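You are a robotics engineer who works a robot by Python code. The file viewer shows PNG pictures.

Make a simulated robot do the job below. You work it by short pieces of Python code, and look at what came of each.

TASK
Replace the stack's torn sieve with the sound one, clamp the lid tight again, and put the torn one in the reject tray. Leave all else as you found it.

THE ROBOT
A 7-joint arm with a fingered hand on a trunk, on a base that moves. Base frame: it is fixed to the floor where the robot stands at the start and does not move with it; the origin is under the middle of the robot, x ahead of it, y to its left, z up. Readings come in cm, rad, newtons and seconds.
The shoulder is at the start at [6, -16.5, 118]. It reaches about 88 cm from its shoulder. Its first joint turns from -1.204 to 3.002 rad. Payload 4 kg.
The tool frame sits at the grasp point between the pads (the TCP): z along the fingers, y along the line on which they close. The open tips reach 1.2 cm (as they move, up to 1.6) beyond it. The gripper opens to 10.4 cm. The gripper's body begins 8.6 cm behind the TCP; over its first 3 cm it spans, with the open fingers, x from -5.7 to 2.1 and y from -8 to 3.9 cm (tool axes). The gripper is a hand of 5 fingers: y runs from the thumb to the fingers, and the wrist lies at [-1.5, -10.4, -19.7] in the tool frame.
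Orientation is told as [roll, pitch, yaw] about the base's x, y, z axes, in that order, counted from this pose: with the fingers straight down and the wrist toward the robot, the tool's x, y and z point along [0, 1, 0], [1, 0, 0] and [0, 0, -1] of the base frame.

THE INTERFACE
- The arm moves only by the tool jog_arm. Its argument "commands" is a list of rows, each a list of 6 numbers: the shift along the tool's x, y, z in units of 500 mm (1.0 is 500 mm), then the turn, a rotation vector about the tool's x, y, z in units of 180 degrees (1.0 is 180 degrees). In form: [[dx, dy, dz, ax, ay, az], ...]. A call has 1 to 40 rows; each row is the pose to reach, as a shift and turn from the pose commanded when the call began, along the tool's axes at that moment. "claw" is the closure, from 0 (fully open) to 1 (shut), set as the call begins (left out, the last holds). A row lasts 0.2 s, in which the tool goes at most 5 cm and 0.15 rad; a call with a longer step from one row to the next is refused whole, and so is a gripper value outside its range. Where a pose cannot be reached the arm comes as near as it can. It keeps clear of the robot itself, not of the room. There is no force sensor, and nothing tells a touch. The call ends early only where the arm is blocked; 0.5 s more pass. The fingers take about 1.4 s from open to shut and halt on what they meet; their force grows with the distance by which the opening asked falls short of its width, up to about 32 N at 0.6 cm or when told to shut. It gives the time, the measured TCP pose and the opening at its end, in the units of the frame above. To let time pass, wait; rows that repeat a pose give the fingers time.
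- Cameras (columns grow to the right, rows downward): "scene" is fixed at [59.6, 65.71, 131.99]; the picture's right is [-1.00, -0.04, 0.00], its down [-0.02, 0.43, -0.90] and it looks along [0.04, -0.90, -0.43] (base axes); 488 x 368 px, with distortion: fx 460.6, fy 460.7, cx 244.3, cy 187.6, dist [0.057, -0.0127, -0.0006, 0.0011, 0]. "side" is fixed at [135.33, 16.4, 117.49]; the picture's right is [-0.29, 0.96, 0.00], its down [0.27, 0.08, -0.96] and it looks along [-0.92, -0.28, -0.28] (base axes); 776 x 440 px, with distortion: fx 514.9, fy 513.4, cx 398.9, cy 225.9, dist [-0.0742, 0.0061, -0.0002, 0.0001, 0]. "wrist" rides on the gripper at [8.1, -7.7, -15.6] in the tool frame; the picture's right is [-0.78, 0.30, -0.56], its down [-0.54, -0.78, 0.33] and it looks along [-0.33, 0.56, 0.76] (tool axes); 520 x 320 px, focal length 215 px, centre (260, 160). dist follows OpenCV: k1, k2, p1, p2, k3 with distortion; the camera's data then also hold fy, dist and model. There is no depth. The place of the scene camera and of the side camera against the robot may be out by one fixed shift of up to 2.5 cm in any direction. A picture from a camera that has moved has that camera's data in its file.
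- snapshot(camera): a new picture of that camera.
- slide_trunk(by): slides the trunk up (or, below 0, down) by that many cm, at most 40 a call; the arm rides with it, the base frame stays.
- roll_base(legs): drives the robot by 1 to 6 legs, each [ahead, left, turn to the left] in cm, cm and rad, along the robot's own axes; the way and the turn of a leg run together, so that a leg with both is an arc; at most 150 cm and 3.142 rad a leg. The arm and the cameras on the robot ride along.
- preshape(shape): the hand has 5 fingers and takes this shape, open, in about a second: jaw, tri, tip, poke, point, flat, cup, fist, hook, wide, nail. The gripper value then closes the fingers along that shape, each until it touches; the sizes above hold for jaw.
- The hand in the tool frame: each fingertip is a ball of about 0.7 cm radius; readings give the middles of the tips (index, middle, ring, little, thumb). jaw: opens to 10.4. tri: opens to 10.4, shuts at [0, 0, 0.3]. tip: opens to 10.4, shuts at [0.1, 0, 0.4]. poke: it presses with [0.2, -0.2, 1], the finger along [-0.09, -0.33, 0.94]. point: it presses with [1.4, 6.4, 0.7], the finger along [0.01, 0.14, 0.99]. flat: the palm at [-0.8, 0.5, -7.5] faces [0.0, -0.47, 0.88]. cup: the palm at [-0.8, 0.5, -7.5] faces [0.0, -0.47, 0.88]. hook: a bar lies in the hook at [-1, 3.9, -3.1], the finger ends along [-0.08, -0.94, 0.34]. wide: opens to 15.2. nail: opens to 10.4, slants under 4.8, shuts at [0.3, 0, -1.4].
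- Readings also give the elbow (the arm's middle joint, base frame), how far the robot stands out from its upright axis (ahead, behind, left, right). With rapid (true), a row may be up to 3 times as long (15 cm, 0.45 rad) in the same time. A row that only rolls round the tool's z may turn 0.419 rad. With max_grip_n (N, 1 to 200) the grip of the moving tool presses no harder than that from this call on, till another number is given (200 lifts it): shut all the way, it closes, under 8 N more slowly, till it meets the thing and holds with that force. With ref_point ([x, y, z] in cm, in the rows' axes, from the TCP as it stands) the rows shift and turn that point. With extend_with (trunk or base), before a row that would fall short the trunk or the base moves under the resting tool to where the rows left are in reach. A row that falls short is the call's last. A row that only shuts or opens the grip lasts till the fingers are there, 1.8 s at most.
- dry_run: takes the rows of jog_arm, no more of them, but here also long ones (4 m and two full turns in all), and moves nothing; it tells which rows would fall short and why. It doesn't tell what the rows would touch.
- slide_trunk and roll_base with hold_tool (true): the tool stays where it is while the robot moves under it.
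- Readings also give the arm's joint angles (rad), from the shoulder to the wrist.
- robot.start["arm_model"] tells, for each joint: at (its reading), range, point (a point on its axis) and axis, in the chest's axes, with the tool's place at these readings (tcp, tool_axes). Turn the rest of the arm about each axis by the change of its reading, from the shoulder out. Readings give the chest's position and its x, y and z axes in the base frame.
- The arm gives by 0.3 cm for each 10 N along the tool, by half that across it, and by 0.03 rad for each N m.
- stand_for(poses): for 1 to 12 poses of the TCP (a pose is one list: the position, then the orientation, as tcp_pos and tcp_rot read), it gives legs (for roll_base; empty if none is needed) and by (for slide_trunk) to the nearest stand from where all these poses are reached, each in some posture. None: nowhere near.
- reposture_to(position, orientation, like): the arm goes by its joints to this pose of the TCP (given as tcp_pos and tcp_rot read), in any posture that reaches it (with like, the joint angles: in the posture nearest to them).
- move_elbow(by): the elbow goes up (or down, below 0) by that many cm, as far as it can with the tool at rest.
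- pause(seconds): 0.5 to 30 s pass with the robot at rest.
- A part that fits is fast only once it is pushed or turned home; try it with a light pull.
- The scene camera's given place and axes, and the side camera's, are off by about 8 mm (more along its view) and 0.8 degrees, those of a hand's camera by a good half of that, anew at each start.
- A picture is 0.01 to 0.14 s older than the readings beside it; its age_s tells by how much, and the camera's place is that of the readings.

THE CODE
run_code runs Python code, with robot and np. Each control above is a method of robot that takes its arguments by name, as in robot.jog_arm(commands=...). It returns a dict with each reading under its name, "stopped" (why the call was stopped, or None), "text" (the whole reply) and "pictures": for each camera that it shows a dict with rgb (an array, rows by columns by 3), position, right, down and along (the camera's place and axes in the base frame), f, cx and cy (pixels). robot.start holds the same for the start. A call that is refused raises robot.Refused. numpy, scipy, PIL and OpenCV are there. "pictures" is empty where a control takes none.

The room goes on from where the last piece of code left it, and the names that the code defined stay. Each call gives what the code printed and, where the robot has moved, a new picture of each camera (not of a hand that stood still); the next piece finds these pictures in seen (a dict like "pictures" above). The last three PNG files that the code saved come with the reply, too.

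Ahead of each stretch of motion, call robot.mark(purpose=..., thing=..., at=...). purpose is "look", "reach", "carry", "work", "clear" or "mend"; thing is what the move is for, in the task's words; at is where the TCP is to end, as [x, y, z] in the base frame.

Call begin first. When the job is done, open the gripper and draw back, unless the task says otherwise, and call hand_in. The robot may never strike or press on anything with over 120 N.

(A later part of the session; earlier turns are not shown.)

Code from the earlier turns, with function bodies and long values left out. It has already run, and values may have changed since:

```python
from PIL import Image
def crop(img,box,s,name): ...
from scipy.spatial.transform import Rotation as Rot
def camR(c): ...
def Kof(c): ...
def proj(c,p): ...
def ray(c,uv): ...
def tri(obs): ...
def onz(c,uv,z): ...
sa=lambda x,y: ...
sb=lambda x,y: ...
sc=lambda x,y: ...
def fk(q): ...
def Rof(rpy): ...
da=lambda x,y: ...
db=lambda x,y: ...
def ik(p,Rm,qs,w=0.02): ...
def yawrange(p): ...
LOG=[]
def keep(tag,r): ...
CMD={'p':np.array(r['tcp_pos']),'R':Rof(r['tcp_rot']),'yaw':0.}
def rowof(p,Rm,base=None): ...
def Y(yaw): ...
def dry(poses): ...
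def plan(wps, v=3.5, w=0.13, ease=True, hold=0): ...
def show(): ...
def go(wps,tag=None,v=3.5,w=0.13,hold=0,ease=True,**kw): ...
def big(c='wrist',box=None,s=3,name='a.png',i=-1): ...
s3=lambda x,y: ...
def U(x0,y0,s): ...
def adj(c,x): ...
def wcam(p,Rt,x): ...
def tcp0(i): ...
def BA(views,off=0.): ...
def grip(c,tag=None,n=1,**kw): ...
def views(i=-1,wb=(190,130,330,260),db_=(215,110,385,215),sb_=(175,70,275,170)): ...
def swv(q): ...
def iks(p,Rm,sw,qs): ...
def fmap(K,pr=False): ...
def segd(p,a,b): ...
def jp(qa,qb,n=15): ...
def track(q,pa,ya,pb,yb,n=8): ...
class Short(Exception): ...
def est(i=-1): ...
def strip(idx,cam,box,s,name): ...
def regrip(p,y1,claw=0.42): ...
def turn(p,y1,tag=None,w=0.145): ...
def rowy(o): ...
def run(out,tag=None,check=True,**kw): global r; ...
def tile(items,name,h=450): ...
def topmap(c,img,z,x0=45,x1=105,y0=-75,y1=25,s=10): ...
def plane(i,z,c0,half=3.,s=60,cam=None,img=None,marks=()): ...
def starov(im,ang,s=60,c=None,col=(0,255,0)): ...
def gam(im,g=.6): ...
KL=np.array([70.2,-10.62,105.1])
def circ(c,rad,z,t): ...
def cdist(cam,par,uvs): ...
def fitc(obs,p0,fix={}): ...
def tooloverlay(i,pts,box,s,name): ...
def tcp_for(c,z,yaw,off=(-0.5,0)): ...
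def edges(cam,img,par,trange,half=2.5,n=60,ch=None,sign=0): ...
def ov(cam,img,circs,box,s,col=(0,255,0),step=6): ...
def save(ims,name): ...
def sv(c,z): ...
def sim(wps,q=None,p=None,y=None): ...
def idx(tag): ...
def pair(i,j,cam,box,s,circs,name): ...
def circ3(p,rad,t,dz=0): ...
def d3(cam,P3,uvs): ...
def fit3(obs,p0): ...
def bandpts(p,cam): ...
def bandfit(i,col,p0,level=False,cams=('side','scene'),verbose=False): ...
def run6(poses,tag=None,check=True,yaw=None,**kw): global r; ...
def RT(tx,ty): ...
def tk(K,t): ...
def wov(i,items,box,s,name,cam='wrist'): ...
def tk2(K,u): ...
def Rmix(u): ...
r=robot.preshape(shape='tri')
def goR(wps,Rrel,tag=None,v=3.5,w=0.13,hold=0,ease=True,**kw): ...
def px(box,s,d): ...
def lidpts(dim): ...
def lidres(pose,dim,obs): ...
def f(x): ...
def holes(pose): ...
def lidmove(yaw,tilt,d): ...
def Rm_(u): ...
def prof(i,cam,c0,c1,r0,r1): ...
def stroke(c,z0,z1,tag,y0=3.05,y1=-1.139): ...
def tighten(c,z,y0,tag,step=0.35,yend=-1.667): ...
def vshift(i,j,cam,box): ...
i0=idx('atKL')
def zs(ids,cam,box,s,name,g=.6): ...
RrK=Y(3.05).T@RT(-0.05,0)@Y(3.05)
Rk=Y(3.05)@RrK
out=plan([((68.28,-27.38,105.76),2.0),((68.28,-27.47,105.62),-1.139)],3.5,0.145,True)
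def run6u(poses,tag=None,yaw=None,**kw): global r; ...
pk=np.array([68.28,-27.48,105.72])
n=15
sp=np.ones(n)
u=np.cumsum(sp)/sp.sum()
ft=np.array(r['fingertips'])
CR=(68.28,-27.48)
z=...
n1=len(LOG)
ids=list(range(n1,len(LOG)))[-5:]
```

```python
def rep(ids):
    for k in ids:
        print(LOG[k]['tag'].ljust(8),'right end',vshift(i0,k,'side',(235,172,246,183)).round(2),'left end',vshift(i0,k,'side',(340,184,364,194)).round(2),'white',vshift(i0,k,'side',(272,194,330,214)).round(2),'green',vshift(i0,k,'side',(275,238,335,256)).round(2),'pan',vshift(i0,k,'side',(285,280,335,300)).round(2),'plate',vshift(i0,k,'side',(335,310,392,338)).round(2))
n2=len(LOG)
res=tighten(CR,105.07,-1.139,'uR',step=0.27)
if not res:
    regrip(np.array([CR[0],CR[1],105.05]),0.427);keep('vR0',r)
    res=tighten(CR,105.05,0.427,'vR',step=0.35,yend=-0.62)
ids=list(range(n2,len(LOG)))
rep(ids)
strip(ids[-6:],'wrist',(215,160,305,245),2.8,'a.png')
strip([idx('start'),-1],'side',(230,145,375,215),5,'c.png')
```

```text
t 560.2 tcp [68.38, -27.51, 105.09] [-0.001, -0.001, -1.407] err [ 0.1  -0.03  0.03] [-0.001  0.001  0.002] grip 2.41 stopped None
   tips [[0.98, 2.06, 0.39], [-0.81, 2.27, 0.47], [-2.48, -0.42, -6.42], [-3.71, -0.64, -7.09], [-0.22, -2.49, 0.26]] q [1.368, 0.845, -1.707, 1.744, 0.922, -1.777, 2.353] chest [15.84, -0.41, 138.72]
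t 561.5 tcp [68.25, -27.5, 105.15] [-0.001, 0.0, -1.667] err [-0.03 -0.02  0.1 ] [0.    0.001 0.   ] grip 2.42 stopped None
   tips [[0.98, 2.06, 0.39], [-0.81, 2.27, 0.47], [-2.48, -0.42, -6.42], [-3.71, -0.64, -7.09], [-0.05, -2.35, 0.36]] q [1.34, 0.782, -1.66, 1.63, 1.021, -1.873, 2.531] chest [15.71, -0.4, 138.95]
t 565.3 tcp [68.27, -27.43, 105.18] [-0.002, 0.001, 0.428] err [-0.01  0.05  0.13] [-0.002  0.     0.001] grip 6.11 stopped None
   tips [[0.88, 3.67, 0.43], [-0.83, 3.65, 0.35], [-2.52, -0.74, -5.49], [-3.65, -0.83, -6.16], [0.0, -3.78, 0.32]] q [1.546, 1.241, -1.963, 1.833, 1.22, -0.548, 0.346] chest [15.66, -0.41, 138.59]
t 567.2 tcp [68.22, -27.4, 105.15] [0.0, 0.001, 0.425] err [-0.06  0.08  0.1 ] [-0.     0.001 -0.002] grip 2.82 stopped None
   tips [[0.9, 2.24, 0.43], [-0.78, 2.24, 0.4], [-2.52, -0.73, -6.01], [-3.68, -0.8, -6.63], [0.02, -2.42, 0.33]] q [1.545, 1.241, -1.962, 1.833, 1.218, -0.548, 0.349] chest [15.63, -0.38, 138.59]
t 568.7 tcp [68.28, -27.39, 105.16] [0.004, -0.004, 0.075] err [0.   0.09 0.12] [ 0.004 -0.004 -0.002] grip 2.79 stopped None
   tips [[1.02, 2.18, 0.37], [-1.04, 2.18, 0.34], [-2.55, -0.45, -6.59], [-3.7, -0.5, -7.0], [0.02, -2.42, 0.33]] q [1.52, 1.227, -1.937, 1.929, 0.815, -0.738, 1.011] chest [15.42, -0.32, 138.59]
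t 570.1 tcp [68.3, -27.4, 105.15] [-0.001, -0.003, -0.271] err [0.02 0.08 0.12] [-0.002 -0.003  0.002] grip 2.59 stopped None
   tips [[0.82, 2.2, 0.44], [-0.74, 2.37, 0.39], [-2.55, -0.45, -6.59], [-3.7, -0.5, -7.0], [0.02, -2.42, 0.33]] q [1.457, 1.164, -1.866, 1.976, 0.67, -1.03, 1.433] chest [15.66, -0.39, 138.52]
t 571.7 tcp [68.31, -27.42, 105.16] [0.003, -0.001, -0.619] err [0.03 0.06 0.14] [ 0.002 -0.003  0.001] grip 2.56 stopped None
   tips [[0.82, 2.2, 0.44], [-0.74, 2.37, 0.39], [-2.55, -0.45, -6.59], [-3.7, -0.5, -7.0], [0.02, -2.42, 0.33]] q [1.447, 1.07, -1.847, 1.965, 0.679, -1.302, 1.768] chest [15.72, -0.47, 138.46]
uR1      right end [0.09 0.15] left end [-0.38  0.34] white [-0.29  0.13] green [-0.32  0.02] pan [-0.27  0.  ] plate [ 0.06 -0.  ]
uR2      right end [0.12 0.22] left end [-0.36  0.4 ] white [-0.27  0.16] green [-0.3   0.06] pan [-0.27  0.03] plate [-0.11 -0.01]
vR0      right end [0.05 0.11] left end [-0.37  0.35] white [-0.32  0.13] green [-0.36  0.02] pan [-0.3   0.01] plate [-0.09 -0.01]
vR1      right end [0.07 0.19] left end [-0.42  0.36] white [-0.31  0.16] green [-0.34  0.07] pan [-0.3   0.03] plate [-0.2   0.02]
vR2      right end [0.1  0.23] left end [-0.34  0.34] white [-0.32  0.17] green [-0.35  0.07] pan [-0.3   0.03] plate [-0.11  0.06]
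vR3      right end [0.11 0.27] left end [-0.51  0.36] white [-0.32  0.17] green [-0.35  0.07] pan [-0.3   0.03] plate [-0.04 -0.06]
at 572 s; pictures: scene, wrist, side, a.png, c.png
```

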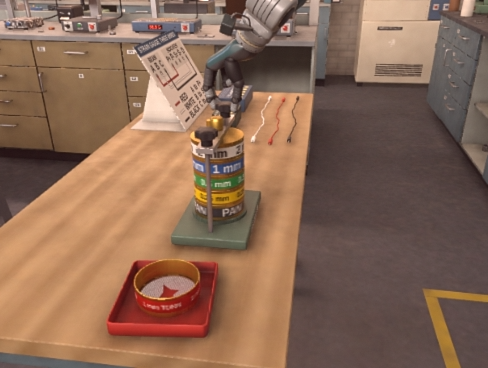

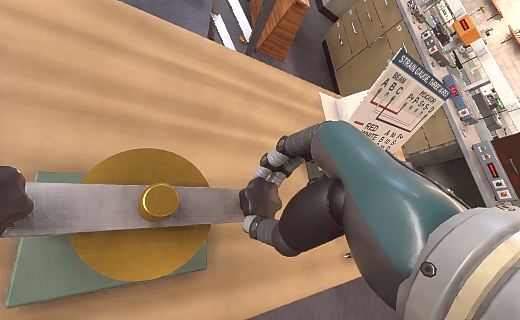

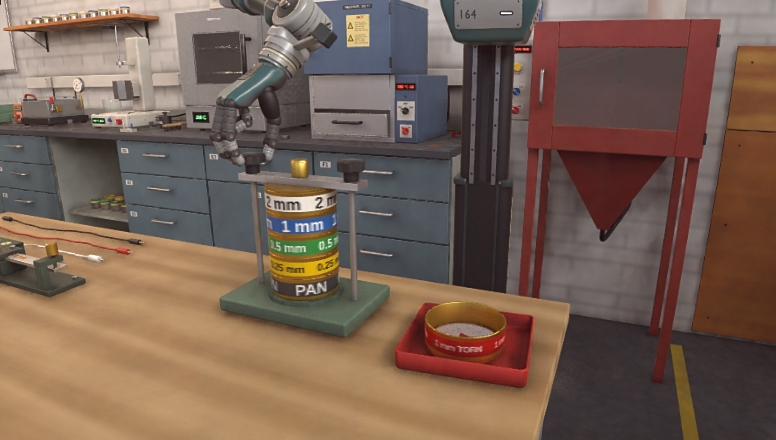

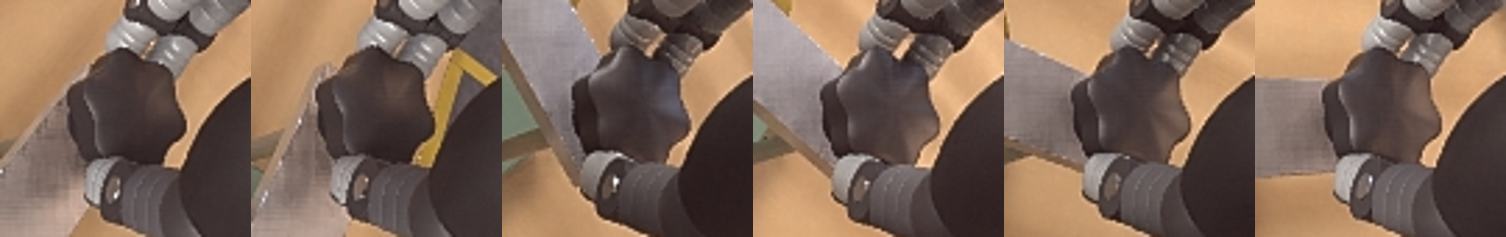

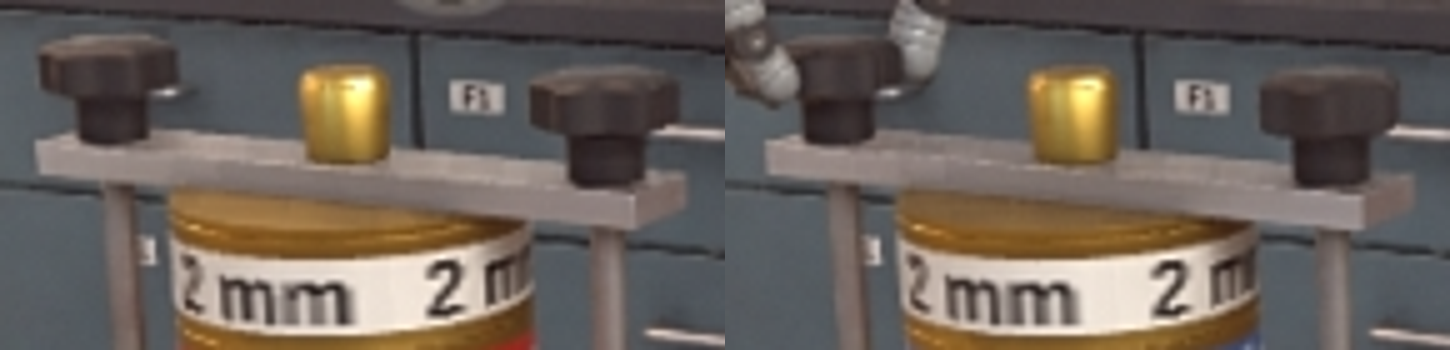

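```python
for t in ['start','stand','atR','gripR','turnR1','turnR1b','turnR2','turnR3','liftR','relPR','overL','gripL','turnL1','turnL2','relPL','overG','atKL','inL6','inL8','tL6','easeL','overRodR','inR4','inR5','tR6','vR3']:
    k=idx(t)
    print(t.ljust(8),'right end',vshift(i0,k,'side',(235,172,246,183)).round(2),'brass',vshift(i0,k,'side',(287,155,312,180)).round(2),'white',vshift(i0,k,'side',(272,194,330,214)).round(2),'L knob',vshift(0,k,'side',(343,156,361,184)).round(2),'R knob',vshift(0,k,'side',(243,160,262,177)).round(2))
```

```text
start    right end [-0.69  0.2 ] brass [-0.55  0.04] white [-0.37  0.15] L knob [0. 0.] R knob [0. 0.]
stand    right end [-0.67  0.2 ] brass [-0.54  0.14] white [-0.38  0.15] L knob [-0.05 -0.08] R knob [ 0.01 -0.02]
atR      right end [-0.64  0.24] brass [-0.54  0.07] white [-0.34  0.14] L knob [-0.06 -0.03] R knob [ 0.04 -0.  ]
gripR    right end [-0.74  0.27] brass [-0.49  0.11] white [-0.35  0.16] L knob [-0.07 -0.11] R knob [-0.08  0.12]
turnR1   right end [-0.6   0.18] brass [-0.41 -0.02] white [-0.32  0.14] L knob [-0.04  0.  ] R knob [-0.03 -0.13]
turnR1b  right end [-0.58  0.11] brass [-0.39  0.06] white [-0.32  0.14] L knob [-0.   -0.06] R knob [ 0.05 -0.3 ]
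turnR2   right end [-0.57  0.14] brass [-0.38  0.05] white [-0.32  0.14] L knob [ 0.02 -0.11] R knob [-0.11 -0.7 ]
turnR3   right end [-0.58  0.1 ] brass [-0.39  0.03] white [-0.32  0.13] L knob [ 0.02 -0.17] R knob [-0.17 -1.08]
liftR    right end [-0.53  0.07] brass [-0.48  0.11] white [-0.34  0.13] L knob [-0.01 -0.12] R knob [ 6.69 -8.42]
relPR    right end [-0.41  0.19] brass [-0.44 -0.01] white [-0.33  0.13] L knob [ 0.02 -0.07] R knob [-1.89 -2.15]
overL    right end [-0.5   0.04] brass [-0.57  0.02] white [-0.33  0.13] L knob [-0.   -0.19] R knob [11.39 -8.65]
gripL    right end [-0.52  0.14] brass [-1.02  0.01] white [-0.34  0.15] L knob [-0.06 -0.29] R knob [20.14 -2.39]
turnL1   right end [-0.58  0.12] brass [-1.13 -0.08] white [-0.34  0.14] L knob [-0.07  0.43] R knob [11.22 -8.66]
turnL2   right end [-0.56  0.1 ] brass [-1.18 -0.06] white [-0.36  0.14] L knob [-0.59 -0.32] R knob [ 6.74 -8.45]
relPL    right end [-0.53  0.11] brass [-0.44 -0.03] white [-0.35  0.13] L knob [-1.49  9.43] R knob [-6.02 -7.24]
overG    right end [-0.51  0.16] brass [-0.41  0.18] white [-0.35  0.13] L knob [-1.3   9.92] R knob [20.28 -2.31]
atKL     right end [0. 0.] brass [0. 0.] white [0. 0.] L knob [-0.93  9.35] R knob [20.1  -2.49]
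inL6     right end [-0.01  0.1 ] brass [-1.11 -0.  ] white [0.03 0.01] L knob [-0.03 -0.48] R knob [20.07 -2.39]
inL8     right end [0.06 0.04] brass [-0.52 -0.06] white [0.02 0.05] L knob [ 0.02 -0.34] R knob [20.11 -2.43]
tL6      right end [ 0.26 -1.4 ] brass [-0.42 -0.43] white [-0.02  0.05] L knob [0.09 0.15] R knob [-11.18  -3.75]
easeL    right end [ 0.14 -0.61] brass [-0.76 -0.1 ] white [-0.36  0.08] L knob [0.19 0.35] R knob [ 6.69 -8.36]
overRodR right end [ 0.14 -1.15] brass [-0.13 -0.33] white [-0.36  0.06] L knob [0.11 0.12] R knob [-1.41 -3.17]
inR4     right end [-0.09 -0.85] brass [-0.03 -0.22] white [-0.38  0.06] L knob [0.09 0.04] R knob [-0.27 -1.44]
inR5     right end [ 0.08 -0.03] brass [ 0.01 -0.02] white [-0.29  0.1 ] L knob [0.08 0.09] R knob [ 0.04 -0.78]
tR6      right end [0.15 0.17] brass [0.06 0.17] white [-0.29  0.13] L knob [0.09 0.02] R knob [ 0.04 -0.17]
vR3      right end [0.11 0.27] brass [0.06 0.44] white [-0.32  0.17] L knob [ 0.   -0.09] R knob [0.09 0.12]
at 572 s; pictures: none, as the robot has not moved
```

```python
n3=len(LOG)
res=tighten(CR,105.02,-0.62,'wR',step=0.35)
ids=list(range(n3,len(LOG)))
rep(ids)
for k in ids: print('brass',vshift(i0,k,'side',(287,155,312,180)).round(2),'L knob',vshift(0,k,'side',(343,156,361,184)).round(2),'R knob',vshift(0,k,'side',(243,160,262,177)).round(2))
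zs([idx('vR0'),idx('vR3')]+ids,'wrist',(230,170,290,228),5,'a.png')
zs([idx('gripR'),-1],'side',(230,145,375,215),5,'c.png',.8)
```

```text
t 573.0 tcp [68.39, -27.4, 105.06] [0.002, -0.007, -0.966] err [0.11 0.08 0.05] [-0.005 -0.006  0.004] grip 2.56 stopped None
   tips [[0.82, 2.2, 0.44], [-0.74, 2.37, 0.39], [-2.55, -0.45, -6.59], [-3.7, -0.5, -7.0], [0.02, -2.42, 0.33]] q [1.408, 0.965, -1.785, 1.897, 0.759, -1.546, 2.04] chest [15.74, -0.43, 138.46]
t 574.3 tcp [68.36, -27.43, 105.05] [0.003, -0.001, -1.313] err [0.08 0.05 0.05] [-0.    -0.003  0.007] grip 2.56 stopped None
   tips [[0.82, 2.2, 0.44], [-0.74, 2.37, 0.39], [-2.55, -0.45, -6.59], [-3.7, -0.5, -7.0], [0.02, -2.42, 0.33]] q [1.374, 0.867, -1.726, 1.782, 0.88, -1.73, 2.295] chest [15.68, -0.44, 138.75]
t 575.6 tcp [68.41, -27.43, 105.04] [0.005, -0.001, -1.656] err [0.13 0.05 0.05] [-0.001 -0.005  0.011] grip 2.52 stopped None
   tips [[1.03, 2.07, 0.31], [-0.67, 2.32, 0.45], [-2.55, -0.45, -6.59], [-3.7, -0.5, -7.0], [-0.19, -2.41, 0.33]] q [1.351, 0.789, -1.67, 1.644, 1.019, -1.866, 2.531] chest [15.91, -0.46, 138.75]
wR1      right end [-0.    0.26] left end [-0.25  0.3 ] white [-0.32  0.18] green [-0.35  0.08] pan [-0.3   0.04] plate [0.01 0.03]
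wR2      right end [0.05 0.36] left end [-0.29  0.3 ] white [-0.32  0.19] green [-0.31  0.08] pan [-0.25  0.04] plate [-0.1 -0. ]
wR3      right end [0.02 0.42] left end [-0.2   0.26] white [-0.29  0.19] green [-0.27  0.06] pan [-0.2   0.02] plate [ 0.   -0.06]
brass [0.06 0.41] L knob [0.01 0.01] R knob [0.04 0.11]
brass [0.04 0.35] L knob [ 0.01 -0.01] R knob [0.15 0.16]
brass [0.01 0.31] L knob [0.03 0.05] R knob [0.19 0.18]
at 576 s; pictures: scene, wrist, side, a.png, c.png
```

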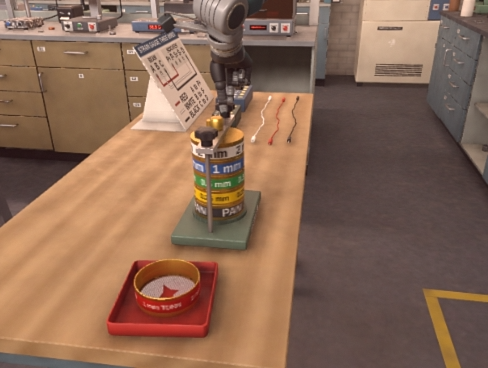

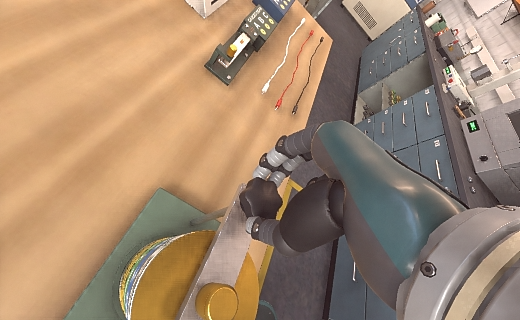

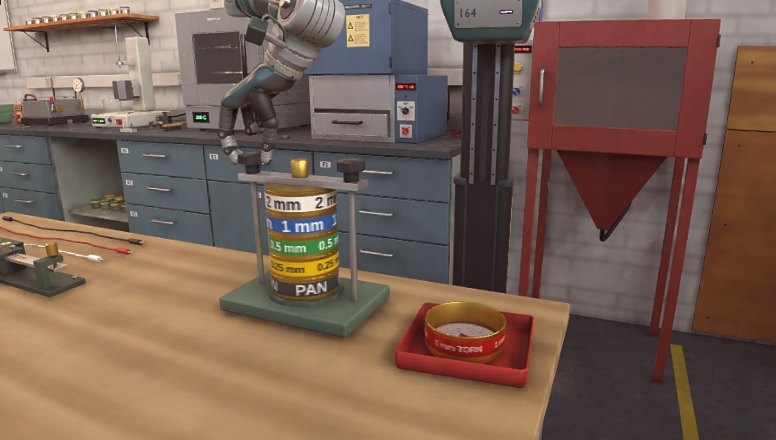

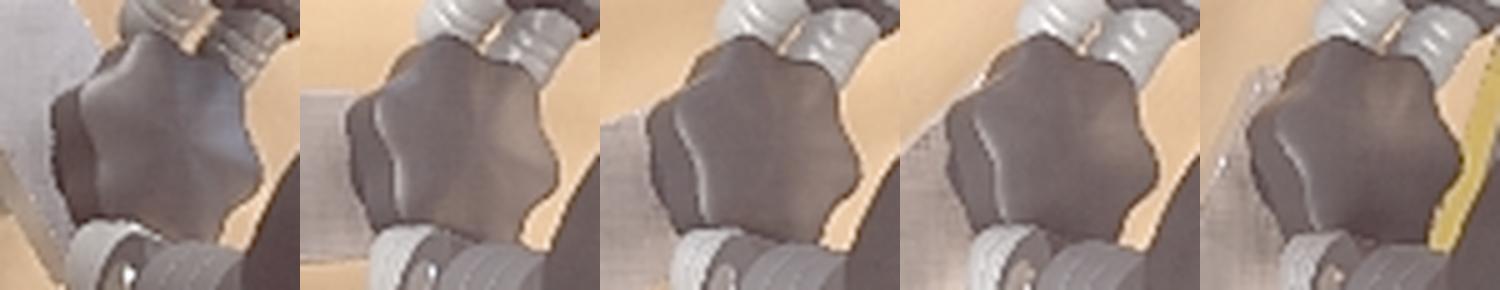

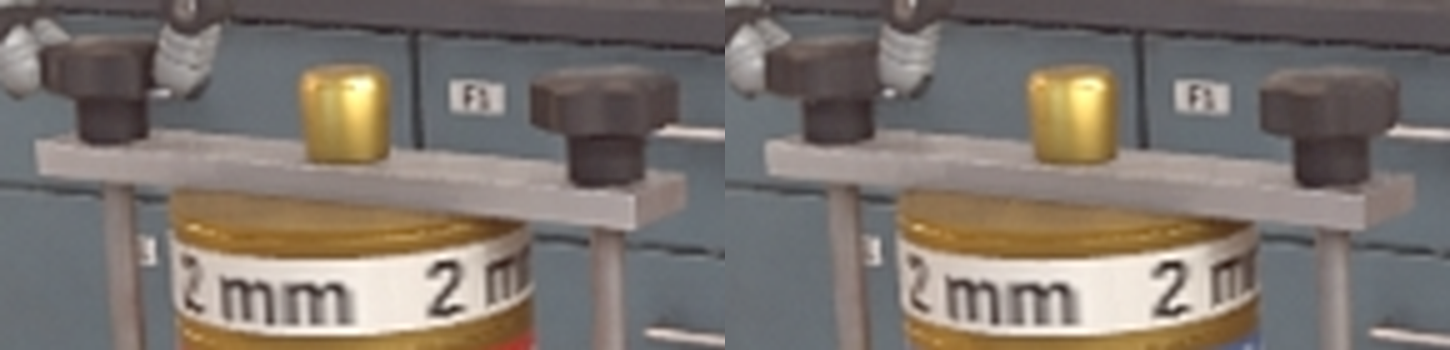

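```python
def star(k,c,ang): return starov(gam(plane(k,105.5,c),.5),ang)
save([star(idx('vR0'),(68.33,-27.45),0.427+np.pi/6),star(idx('vR3'),(68.33,-27.45),-0.62+np.pi/6),star(-1,(68.33,-27.45),-1.667+np.pi/6),star(-1,(68.33,-27.45),-1.5+np.pi/6)],'a.png')
save([star(idx('tL6'),(70.2,-10.62),-1.667+np.pi/6),star(idx('easeL'),(70.2,-10.62),-0.4+np.pi/6),star(idx('tR4'),(70.2,-10.62),-0.4+np.pi/6),star(idx('vR1'),(70.2,-10.62),-0.4+np.pi/6)],'b.png')
```

```text
at 576 s; pictures: a.png, b.png
```

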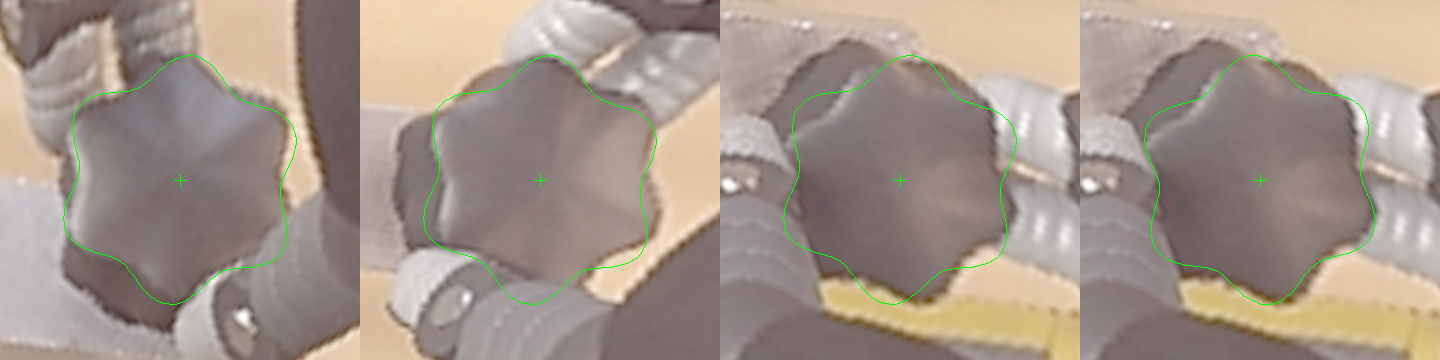

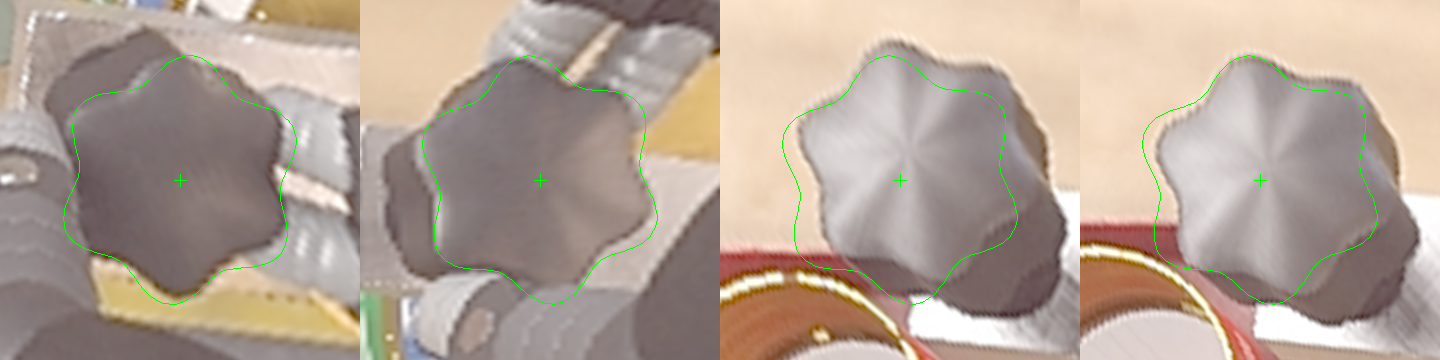

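```python
p=CMD['p'].copy()
robot.mark(purpose='clear',thing='right clamp knob',at=[68.28,-27.48,107.8])
run([np.r_[p,-1.667]]*2+[np.r_[p+[0,0,0.6],-1.66],np.r_[p+[0,0,1.7],-1.6],np.r_[p+[0,0.3,2.8],-1.47]],claw=0.42)
robot.mark(purpose='reach',thing='left clamp knob',at=[70.2,-10.62,105.08])
go([((69.2,-19,108.5),0.0),((70.2,-10.8,108),1.3),((70.2,-10.62,106.8),1.6),((70.2,-10.62,105.08),1.735)],v=3.0,w=0.145)
robot.mark(purpose='work',thing='left clamp knob: tighten it',at=[70.2,-10.62,105.0])
n4=len(LOG)
grip(1.0,'xL0')
ft=np.array(r['fingertips']);assert 1.7<ft[0,1]<2.7 and 1.7<ft[1,1]<2.7 and -3.0<ft[4,1]<-2.0,ft
turn((KL[0],KL[1],105.05),0.69,'xL1',w=0.12)
ys=[1.735,0.69]
rep(range(n4,len(LOG)))
save([star(n4+k,(70.2,-10.62),y+np.pi/6) for k,y in enumerate(ys)],'a.png')
zs([idx('start'),-1],'side',(230,145,375,215),5,'c.png',.8)
```

```text
t 578.2 tcp [68.19, -26.93, 107.75] [-0.003, 0.007, -1.474] err [-0.09  0.25 -0.04] [ 0.007  0.004 -0.004] grip 6.23 stopped None
   tips [[0.91, 3.73, 0.41], [-0.78, 3.79, 0.36], [-2.48, -0.66, -5.56], [-3.56, -0.84, -6.24], [-0.03, -3.93, 0.33]] q [1.422, 0.836, -1.695, 1.749, 0.998, -1.843, 2.391] chest [15.68, -0.46, 138.64]
t 583.6 tcp [70.15, -10.47, 105.1] [-0.004, -0.006, 1.738] err [-0.05  0.15  0.02] [ 0.007 -0.003  0.003] grip 6.23 stopped None
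   tips [[0.91, 3.73, 0.41], [-0.78, 3.79, 0.36], [-2.48, -0.66, -5.56], [-3.56, -0.84, -6.24], [-0.03, -3.93, 0.33]] q [1.381, 0.731, -1.684, 1.372, 2.129, -1.063, -1.333] chest [15.64, -0.25, 138.74]
t 585.5 tcp [70.17, -10.49, 105.1] [0.0, -0.007, 1.734] err [-0.03  0.13  0.02] [ 0.007  0.001 -0.001] grip 2.74 stopped None
   tips [[0.93, 2.15, 0.43], [-1.01, 2.06, 0.37], [-2.46, -0.69, -6.01], [-3.6, -0.71, -6.62], [-0.01, -2.48, 0.36]] q [1.382, 0.73, -1.684, 1.368, 2.129, -1.065, -1.332] chest [15.65, -0.24, 138.74]
t 588.2 tcp [70.35, -10.56, 105.27] [0.0, -0.007, 0.699] err [0.15 0.06 0.22] [ 0.004 -0.005  0.009] grip 2.33 stopped None
   tips [[1.04, 2.09, 0.45], [-0.66, 2.23, 0.46], [-2.53, -0.4, -6.63], [-3.72, -0.65, -7.03], [-0.06, -2.4, 0.36]] q [1.573, 0.871, -1.993, 1.822, 1.133, -0.552, 0.497] chest [15.84, -0.43, 138.62]
xL0      right end [0.01 0.33] left end [-0.21  0.31] white [-0.29  0.19] green [-0.27  0.06] pan [-0.2   0.02] plate [0.04 0.  ]
xL1      right end [0.05 0.31] left end [-0.24  0.41] white [-0.31  0.27] green [-0.33  0.12] pan [-0.29  0.03] plate [-0.05 -0.04]
at 588 s; pictures: scene, wrist, side, a.png, c.png
```

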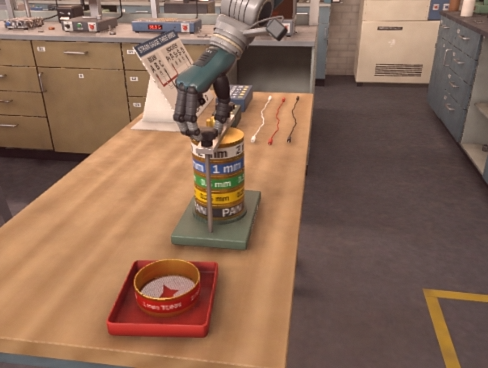

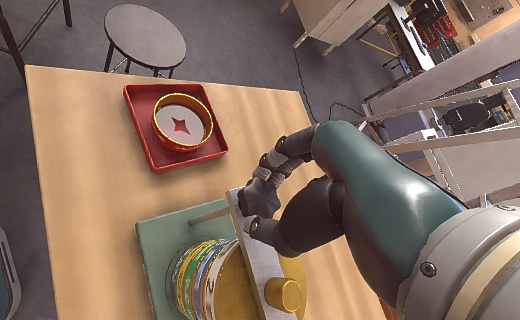

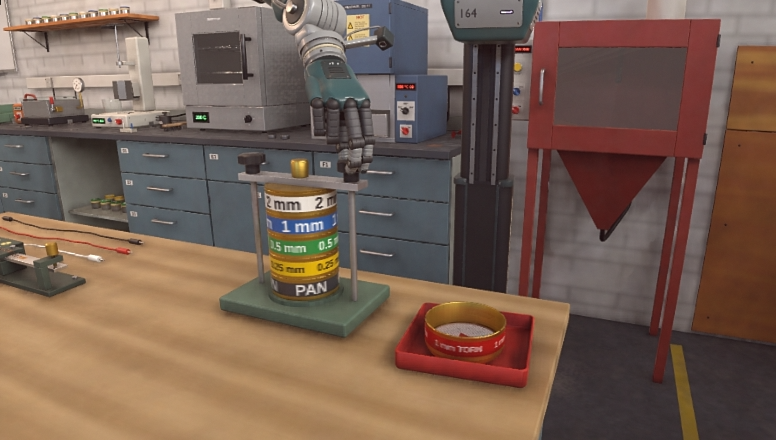

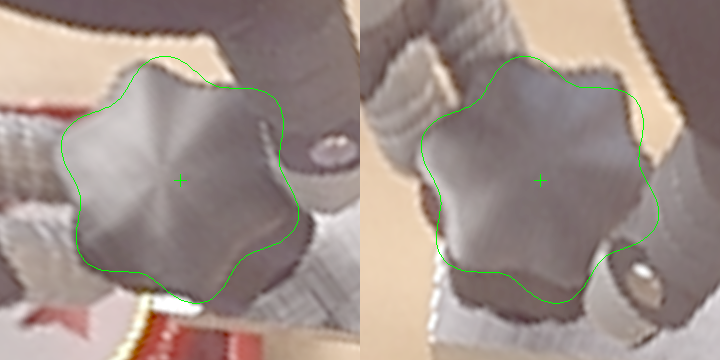

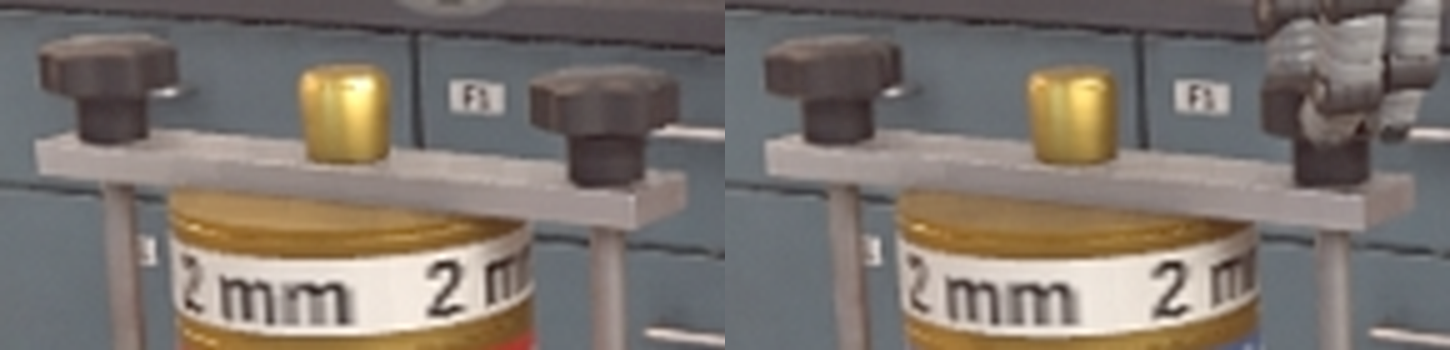

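```python
turn((KL[0],KL[1],105.04),0.3,'xL2',w=0.1)
rep([len(LOG)-1])
save([star(idx('xL1'),(70.27,-10.55),0.9+np.pi/6),star(-1,(70.27,-10.55),0.9+np.pi/6),star(-1,(70.27,-10.55),0.6+np.pi/6),star(-1,(70.27,-10.55),0.3+np.pi/6)],'a.png')
zs([idx('xL0'),idx('xL1'),-1],'wrist',(225,165,295,235),6,'b.png')
```

```text
t 589.9 tcp [70.34, -10.55, 105.16] [0.003, -0.003, 0.311] err [0.14 0.07 0.12] [ 0.004 -0.002  0.011] grip 2.36 stopped None
   tips [[0.92, 1.99, 0.35], [-1.13, 2.0, 0.41], [-2.53, -0.4, -6.63], [-3.72, -0.65, -7.03], [-0.13, -2.42, 0.26]] q [1.464, 0.852, -1.869, 1.906, 0.761, -0.845, 1.108] chest [15.66, -0.22, 138.82]
xL2      right end [0.04 0.3 ] left end [0.01 0.45] white [-0.23  0.28] green [-0.28  0.11] pan [-0.24  0.02] plate [-0.06  0.  ]
at 590 s; pictures: scene, wrist, side, a.png, b.png
```

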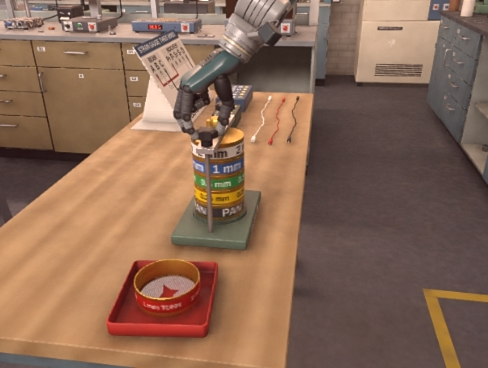

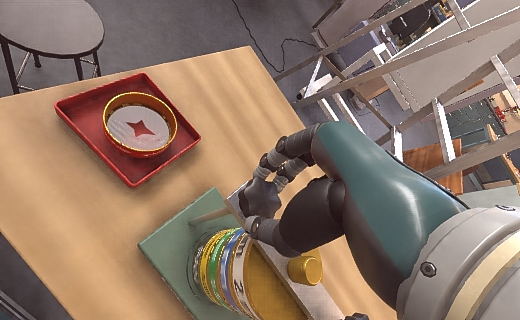

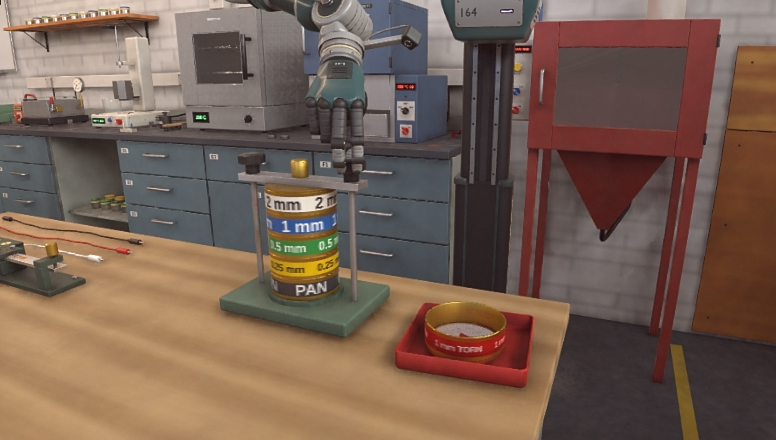

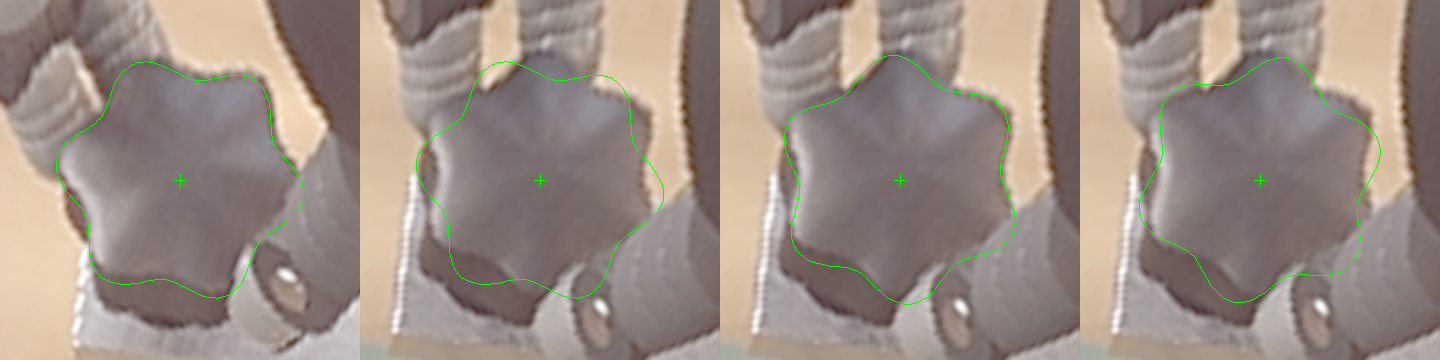

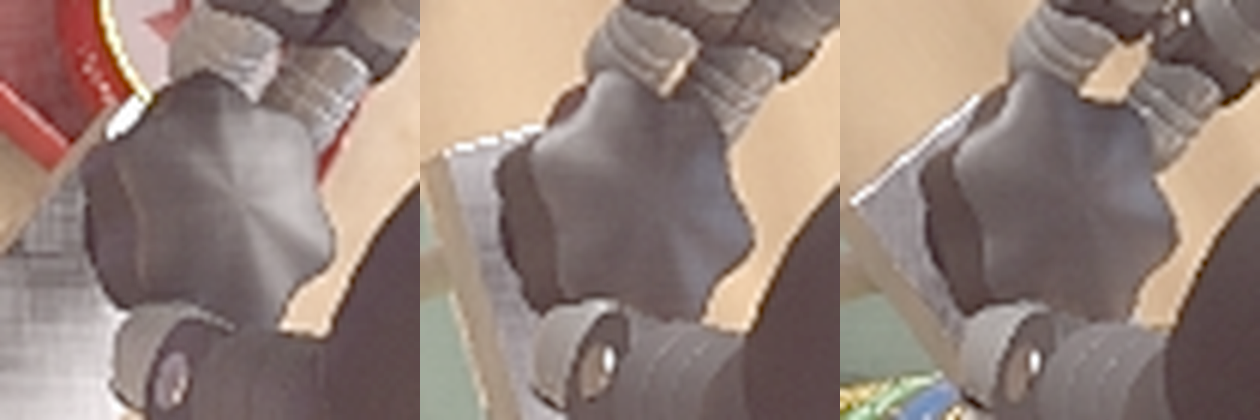

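```python
turn((KL[0],KL[1],105.03),-0.15,'xL3',w=0.1)
rep([len(LOG)-1])
save([star(-1,(70.27,-10.55),a+np.pi/6) for a in (0.57,0.35,0.12,-0.15)],'a.png')
zs([idx('xL1'),idx('xL2'),-1],'wrist',(225,165,295,235),6,'b.png')
```

```text
t 591.6 tcp [70.35, -10.52, 105.14] [0.005, -0.001, -0.129] err [0.15 0.1  0.11] [ 0.005 -0.002  0.021] grip 2.35 stopped None
   tips [[0.81, 2.05, 0.34], [-1.24, 2.11, 0.44], [-2.53, -0.4, -6.63], [-3.72, -0.65, -7.03], [-0.6, -2.38, 0.23]] q [1.442, 0.757, -1.834, 1.937, 0.663, -1.208, 1.583] chest [15.71, -0.31, 138.46]
xL3      right end [0.08 0.34] left end [-0.18  0.45] white [-0.18  0.29] green [-0.25  0.11] pan [-0.22  0.02] plate [-0.01 -0.02]
at 592 s; pictures: scene, wrist, side, a.png, b.png
```

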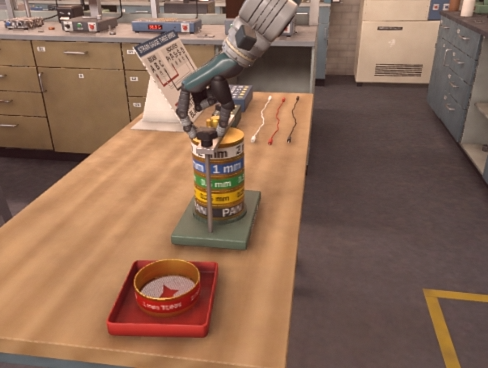

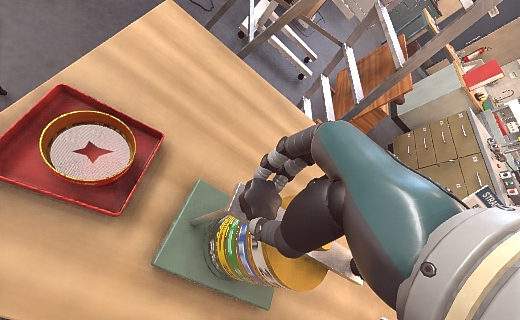

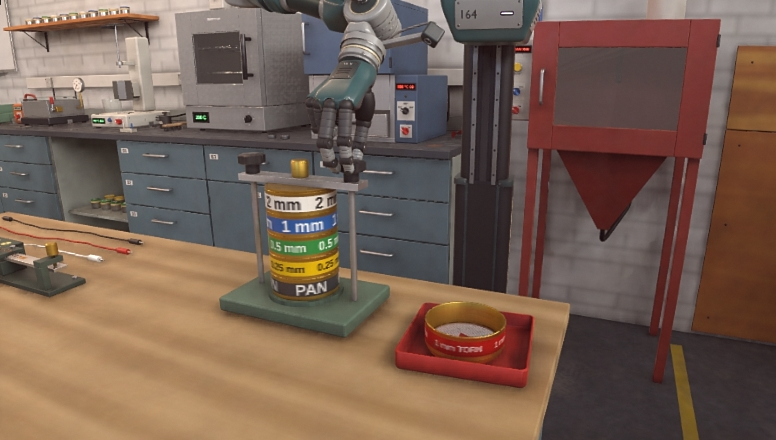

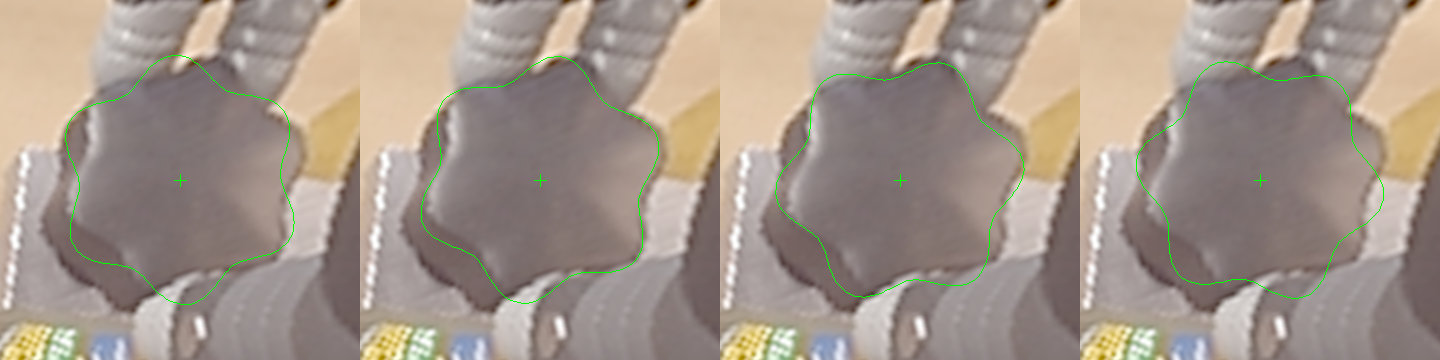

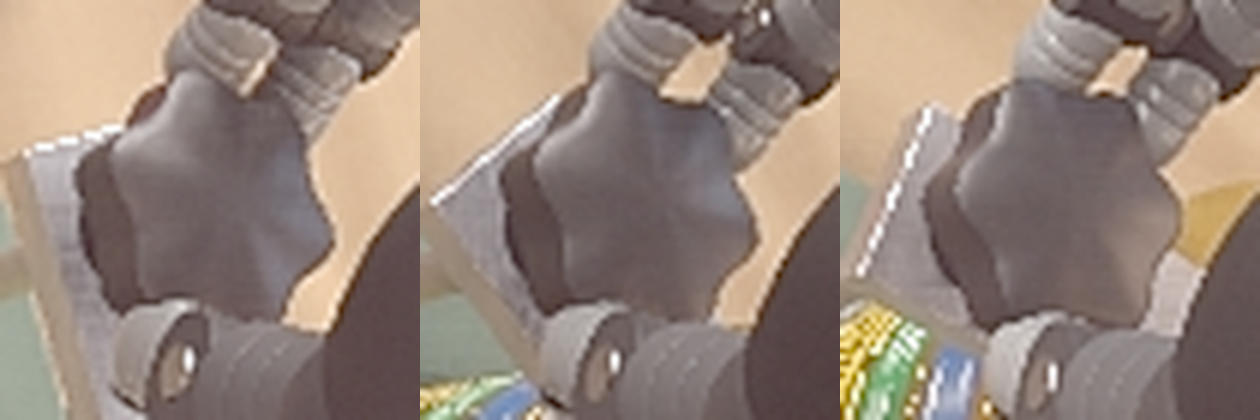

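```python
p=CMD['p'].copy()
robot.mark(purpose='clear',thing='left clamp knob',at=[70.2,-10.62,107.8])
run([np.r_[p,-0.12],np.r_[p,-0.1]]+[np.r_[p+[0,0,0.6],-0.1],np.r_[p+[0,0,1.7],-0.11],np.r_[p+[0,-0.3,2.8],-0.13]],claw=0.42)
robot.mark(purpose='reach',thing='right clamp knob',at=[68.28,-27.48,105.05])
go([((69.2,-19,108.5),-0.23),((68.3,-27.2,108),-0.33),((68.28,-27.48,106.8),-0.33),((68.28,-27.48,105.05),-0.33)],v=2.6)
robot.mark(purpose='work',thing='right clamp knob: tighten it',at=[68.28,-27.48,105.0])
grip(1.0,'yR0')
ft=np.array(r['fingertips']);assert 1.7<ft[0,1]<2.7 and 1.7<ft[1,1]<2.7 and -3.0<ft[4,1]<-2.0,ft
turn((CR[0],CR[1],105.03),-0.93,'yR1',w=0.1)
rep([len(LOG)-2,len(LOG)-1])
save([star(idx('yR0'),(68.33,-27.42),-0.33+np.pi/6)]+[star(-1,(68.33,-27.42),a+np.pi/6) for a in (-0.33,-0.6,-0.93)],'a.png')
zs([idx('yR0'),-1],'wrist',(225,165,295,235),6,'b.png')
```

```text
t 593.0 tcp [70.17, -10.87, 107.84] [-0.001, -0.001, -0.126] err [-0.03  0.05  0.01] [-0.001 -0.001  0.004] grip 5.95 stopped None
   tips [[0.87, 3.8, 0.36], [-0.9, 3.79, 0.48], [-2.32, -0.79, -5.79], [-3.62, -0.73, -6.32], [-0.05, -3.87, 0.32]] q [1.484, 0.784, -1.803, 1.972, 0.723, -1.241, 1.539] chest [15.63, -0.31, 138.49]
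t 595.5 tcp [68.13, -27.38, 105.19] [0.003, 0.005, -0.328] err [-0.15  0.1   0.14] [0.004 0.004 0.002] grip 5.95 stopped None
   tips [[0.93, 3.66, 0.36], [-0.91, 3.63, 0.36], [-2.41, -0.67, -5.57], [-3.61, -0.71, -6.24], [-0.05, -3.87, 0.32]] q [1.436, 1.148, -1.843, 1.972, 0.67, -1.077, 1.484] chest [15.68, -0.49, 138.84]
t 597.4 tcp [68.13, -27.39, 105.18] [0.003, 0.003, -0.33] err [-0.15  0.09  0.13] [ 0.004  0.002 -0.   ] grip 3.05 stopped None
   tips [[0.86, 2.34, 0.42], [-0.98, 2.36, 0.32], [-2.51, -0.74, -5.93], [-3.56, -0.73, -6.67], [0.14, -2.44, 0.26]] q [1.436, 1.148, -1.843, 1.974, 0.667, -1.079, 1.487] chest [15.7, -0.49, 138.83]
t 599.8 tcp [68.36, -27.33, 105.1] [0.007, 0.001, -0.909] err [0.08 0.15 0.07] [ 0.005 -0.005  0.021] grip 2.53 stopped None
   tips [[1.1, 2.09, 0.41], [-0.8, 2.4, 0.42], [-2.51, -0.42, -6.55], [-3.63, -0.6, -7.08], [-0.48, -2.32, 0.22]] q [1.422, 0.984, -1.801, 1.913, 0.749, -1.503, 1.998] chest [15.63, -0.35, 138.46]
yR0      right end [-0.01  0.35] left end [-0.2   0.37] white [-0.17  0.27] green [-0.24  0.09] pan [-0.21  0.01] plate [-0.16 -0.  ]
yR1      right end [0.03 0.29] left end [-0.03  0.4 ] white [-0.18  0.28] green [-0.25  0.11] pan [-0.21  0.02] plate [-0.09 -0.04]
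at 600 s; pictures: scene, wrist, side, a.png, b.png
```

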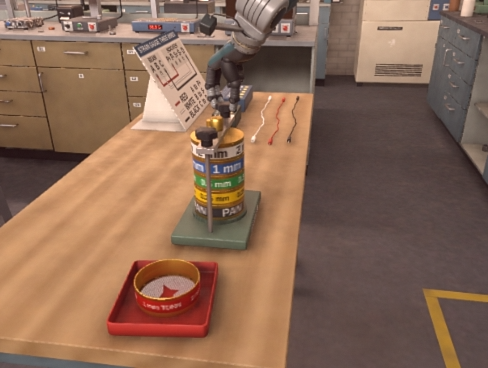

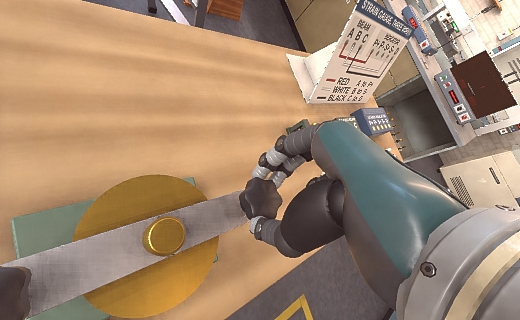

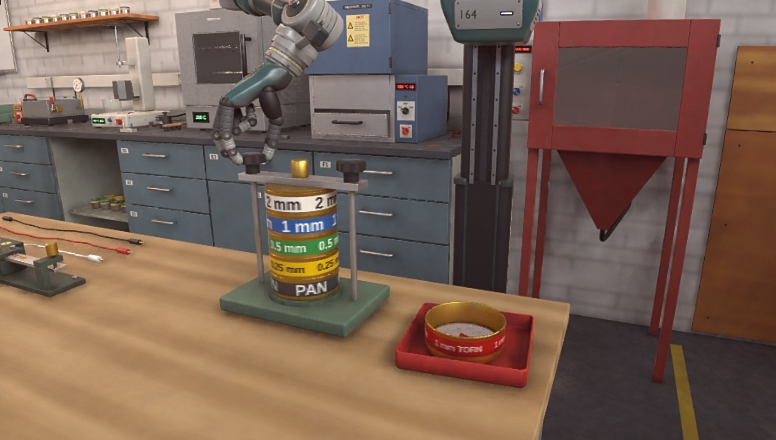

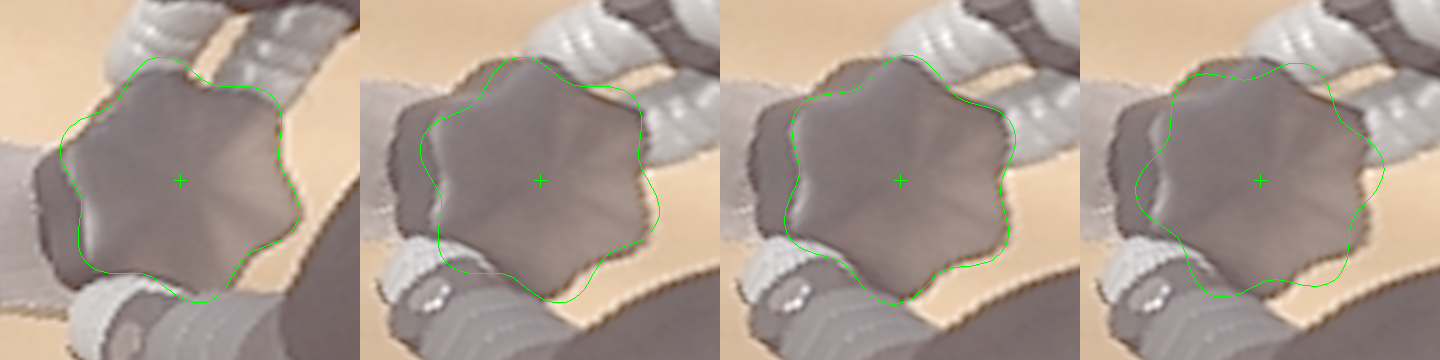

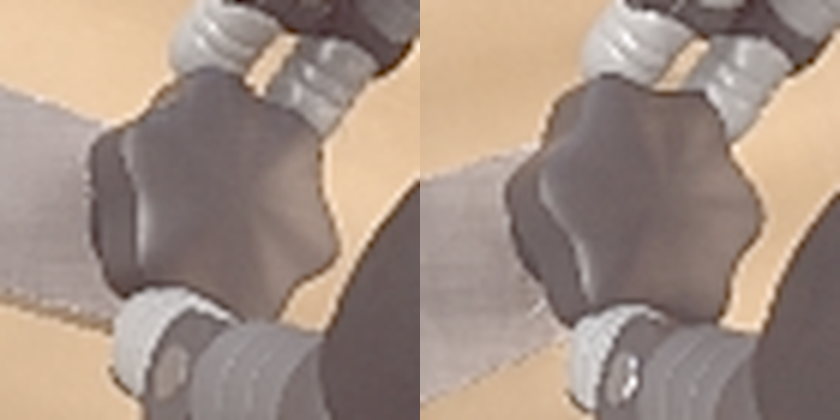

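```python
p=CMD['p'].copy()
robot.mark(purpose='clear',thing='right clamp knob',at=[55.0,-30.0,116.0])
run([np.r_[p,-0.9],np.r_[p,-0.88]]+[np.r_[p+[0,0,0.6],-0.88],np.r_[p+[0,0,1.8],-0.86],np.r_[p+[0,0,3.6],-0.8]],claw=0.3)
go([((66,-28,112.5),-0.6),((55,-30,116),0.0)],'end',v=3.5,claw=0.0)
print(bandfit(-1,'white',[69.25,-19.12,101.5,0,0]),bandfit(-1,'blue',[69.2,-19.1,98.3,0,0]),bandfit(-1,'green',[69.1,-19.2,95.13,0,0]))
k=len(LOG)-1
print('L knob',vshift(0,k,'side',(343,156,361,184)).round(2),'R knob',vshift(0,k,'side',(243,160,262,177)).round(2),'plate',vshift(0,k,'side',(335,310,392,338)).round(2),'tray',vshift(0,k,'side',(392,355,535,392)).round(2))
zs([0,-1],'side',(225,145,380,315),5,'a.png',.85)
Image.fromarray(np.concatenate([LOG[0]['pics']['side']['rgb'],LOG[-1]['pics']['side']['rgb']],0)).resize((1164,1320),Image.LANCZOS).save('b.png')
zs([0,-1],'scene',(95,60,335,365),3,'c.png',.9)
```

```text
t 601.3 tcp [68.23, -27.47, 108.7] [0.0, 0.002, -0.802] err [-0.05  0.01  0.07] [ 0.001  0.001 -0.002] grip 7.63 stopped None
   tips [[0.87, 4.26, 0.42], [-0.95, 4.41, 0.38], [-2.59, -0.67, -5.61], [-3.75, -0.81, -6.43], [-0.08, -4.5, 0.36]] q [1.48, 1.038, -1.765, 1.972, 0.782, -1.496, 1.859] chest [15.59, -0.53, 138.45]
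t 603.7 tcp [54.94, -30.01, 116.07] [-0.003, -0.004, -0.002] err [-0.06 -0.01  0.07] [-0.003 -0.004 -0.002] grip 9.75 stopped None
   tips [[0.88, 5.7, 0.27], [-0.93, 5.81, 0.41], [-2.5, -0.68, -5.47], [-3.66, -0.81, -6.2], [-0.01, -5.83, 0.22]] q [1.604, 1.7, -1.707, 2.416, 1.004, -1.044, 0.867] chest [15.39, -0.56, 138.55]
[ 69.223 -19.119 101.424  -0.01   -0.   ] [ 69.157 -19.09   98.269  -0.003   0.004] [ 69.121 -19.258  95.12   -0.026   0.001]
L knob [-0.02  0.15] R knob [0.12 0.17] plate [ 0.04 -0.11] tray [0.09 0.24]
at 605 s; pictures: scene, wrist, side, a.png, b.png, c.png
```

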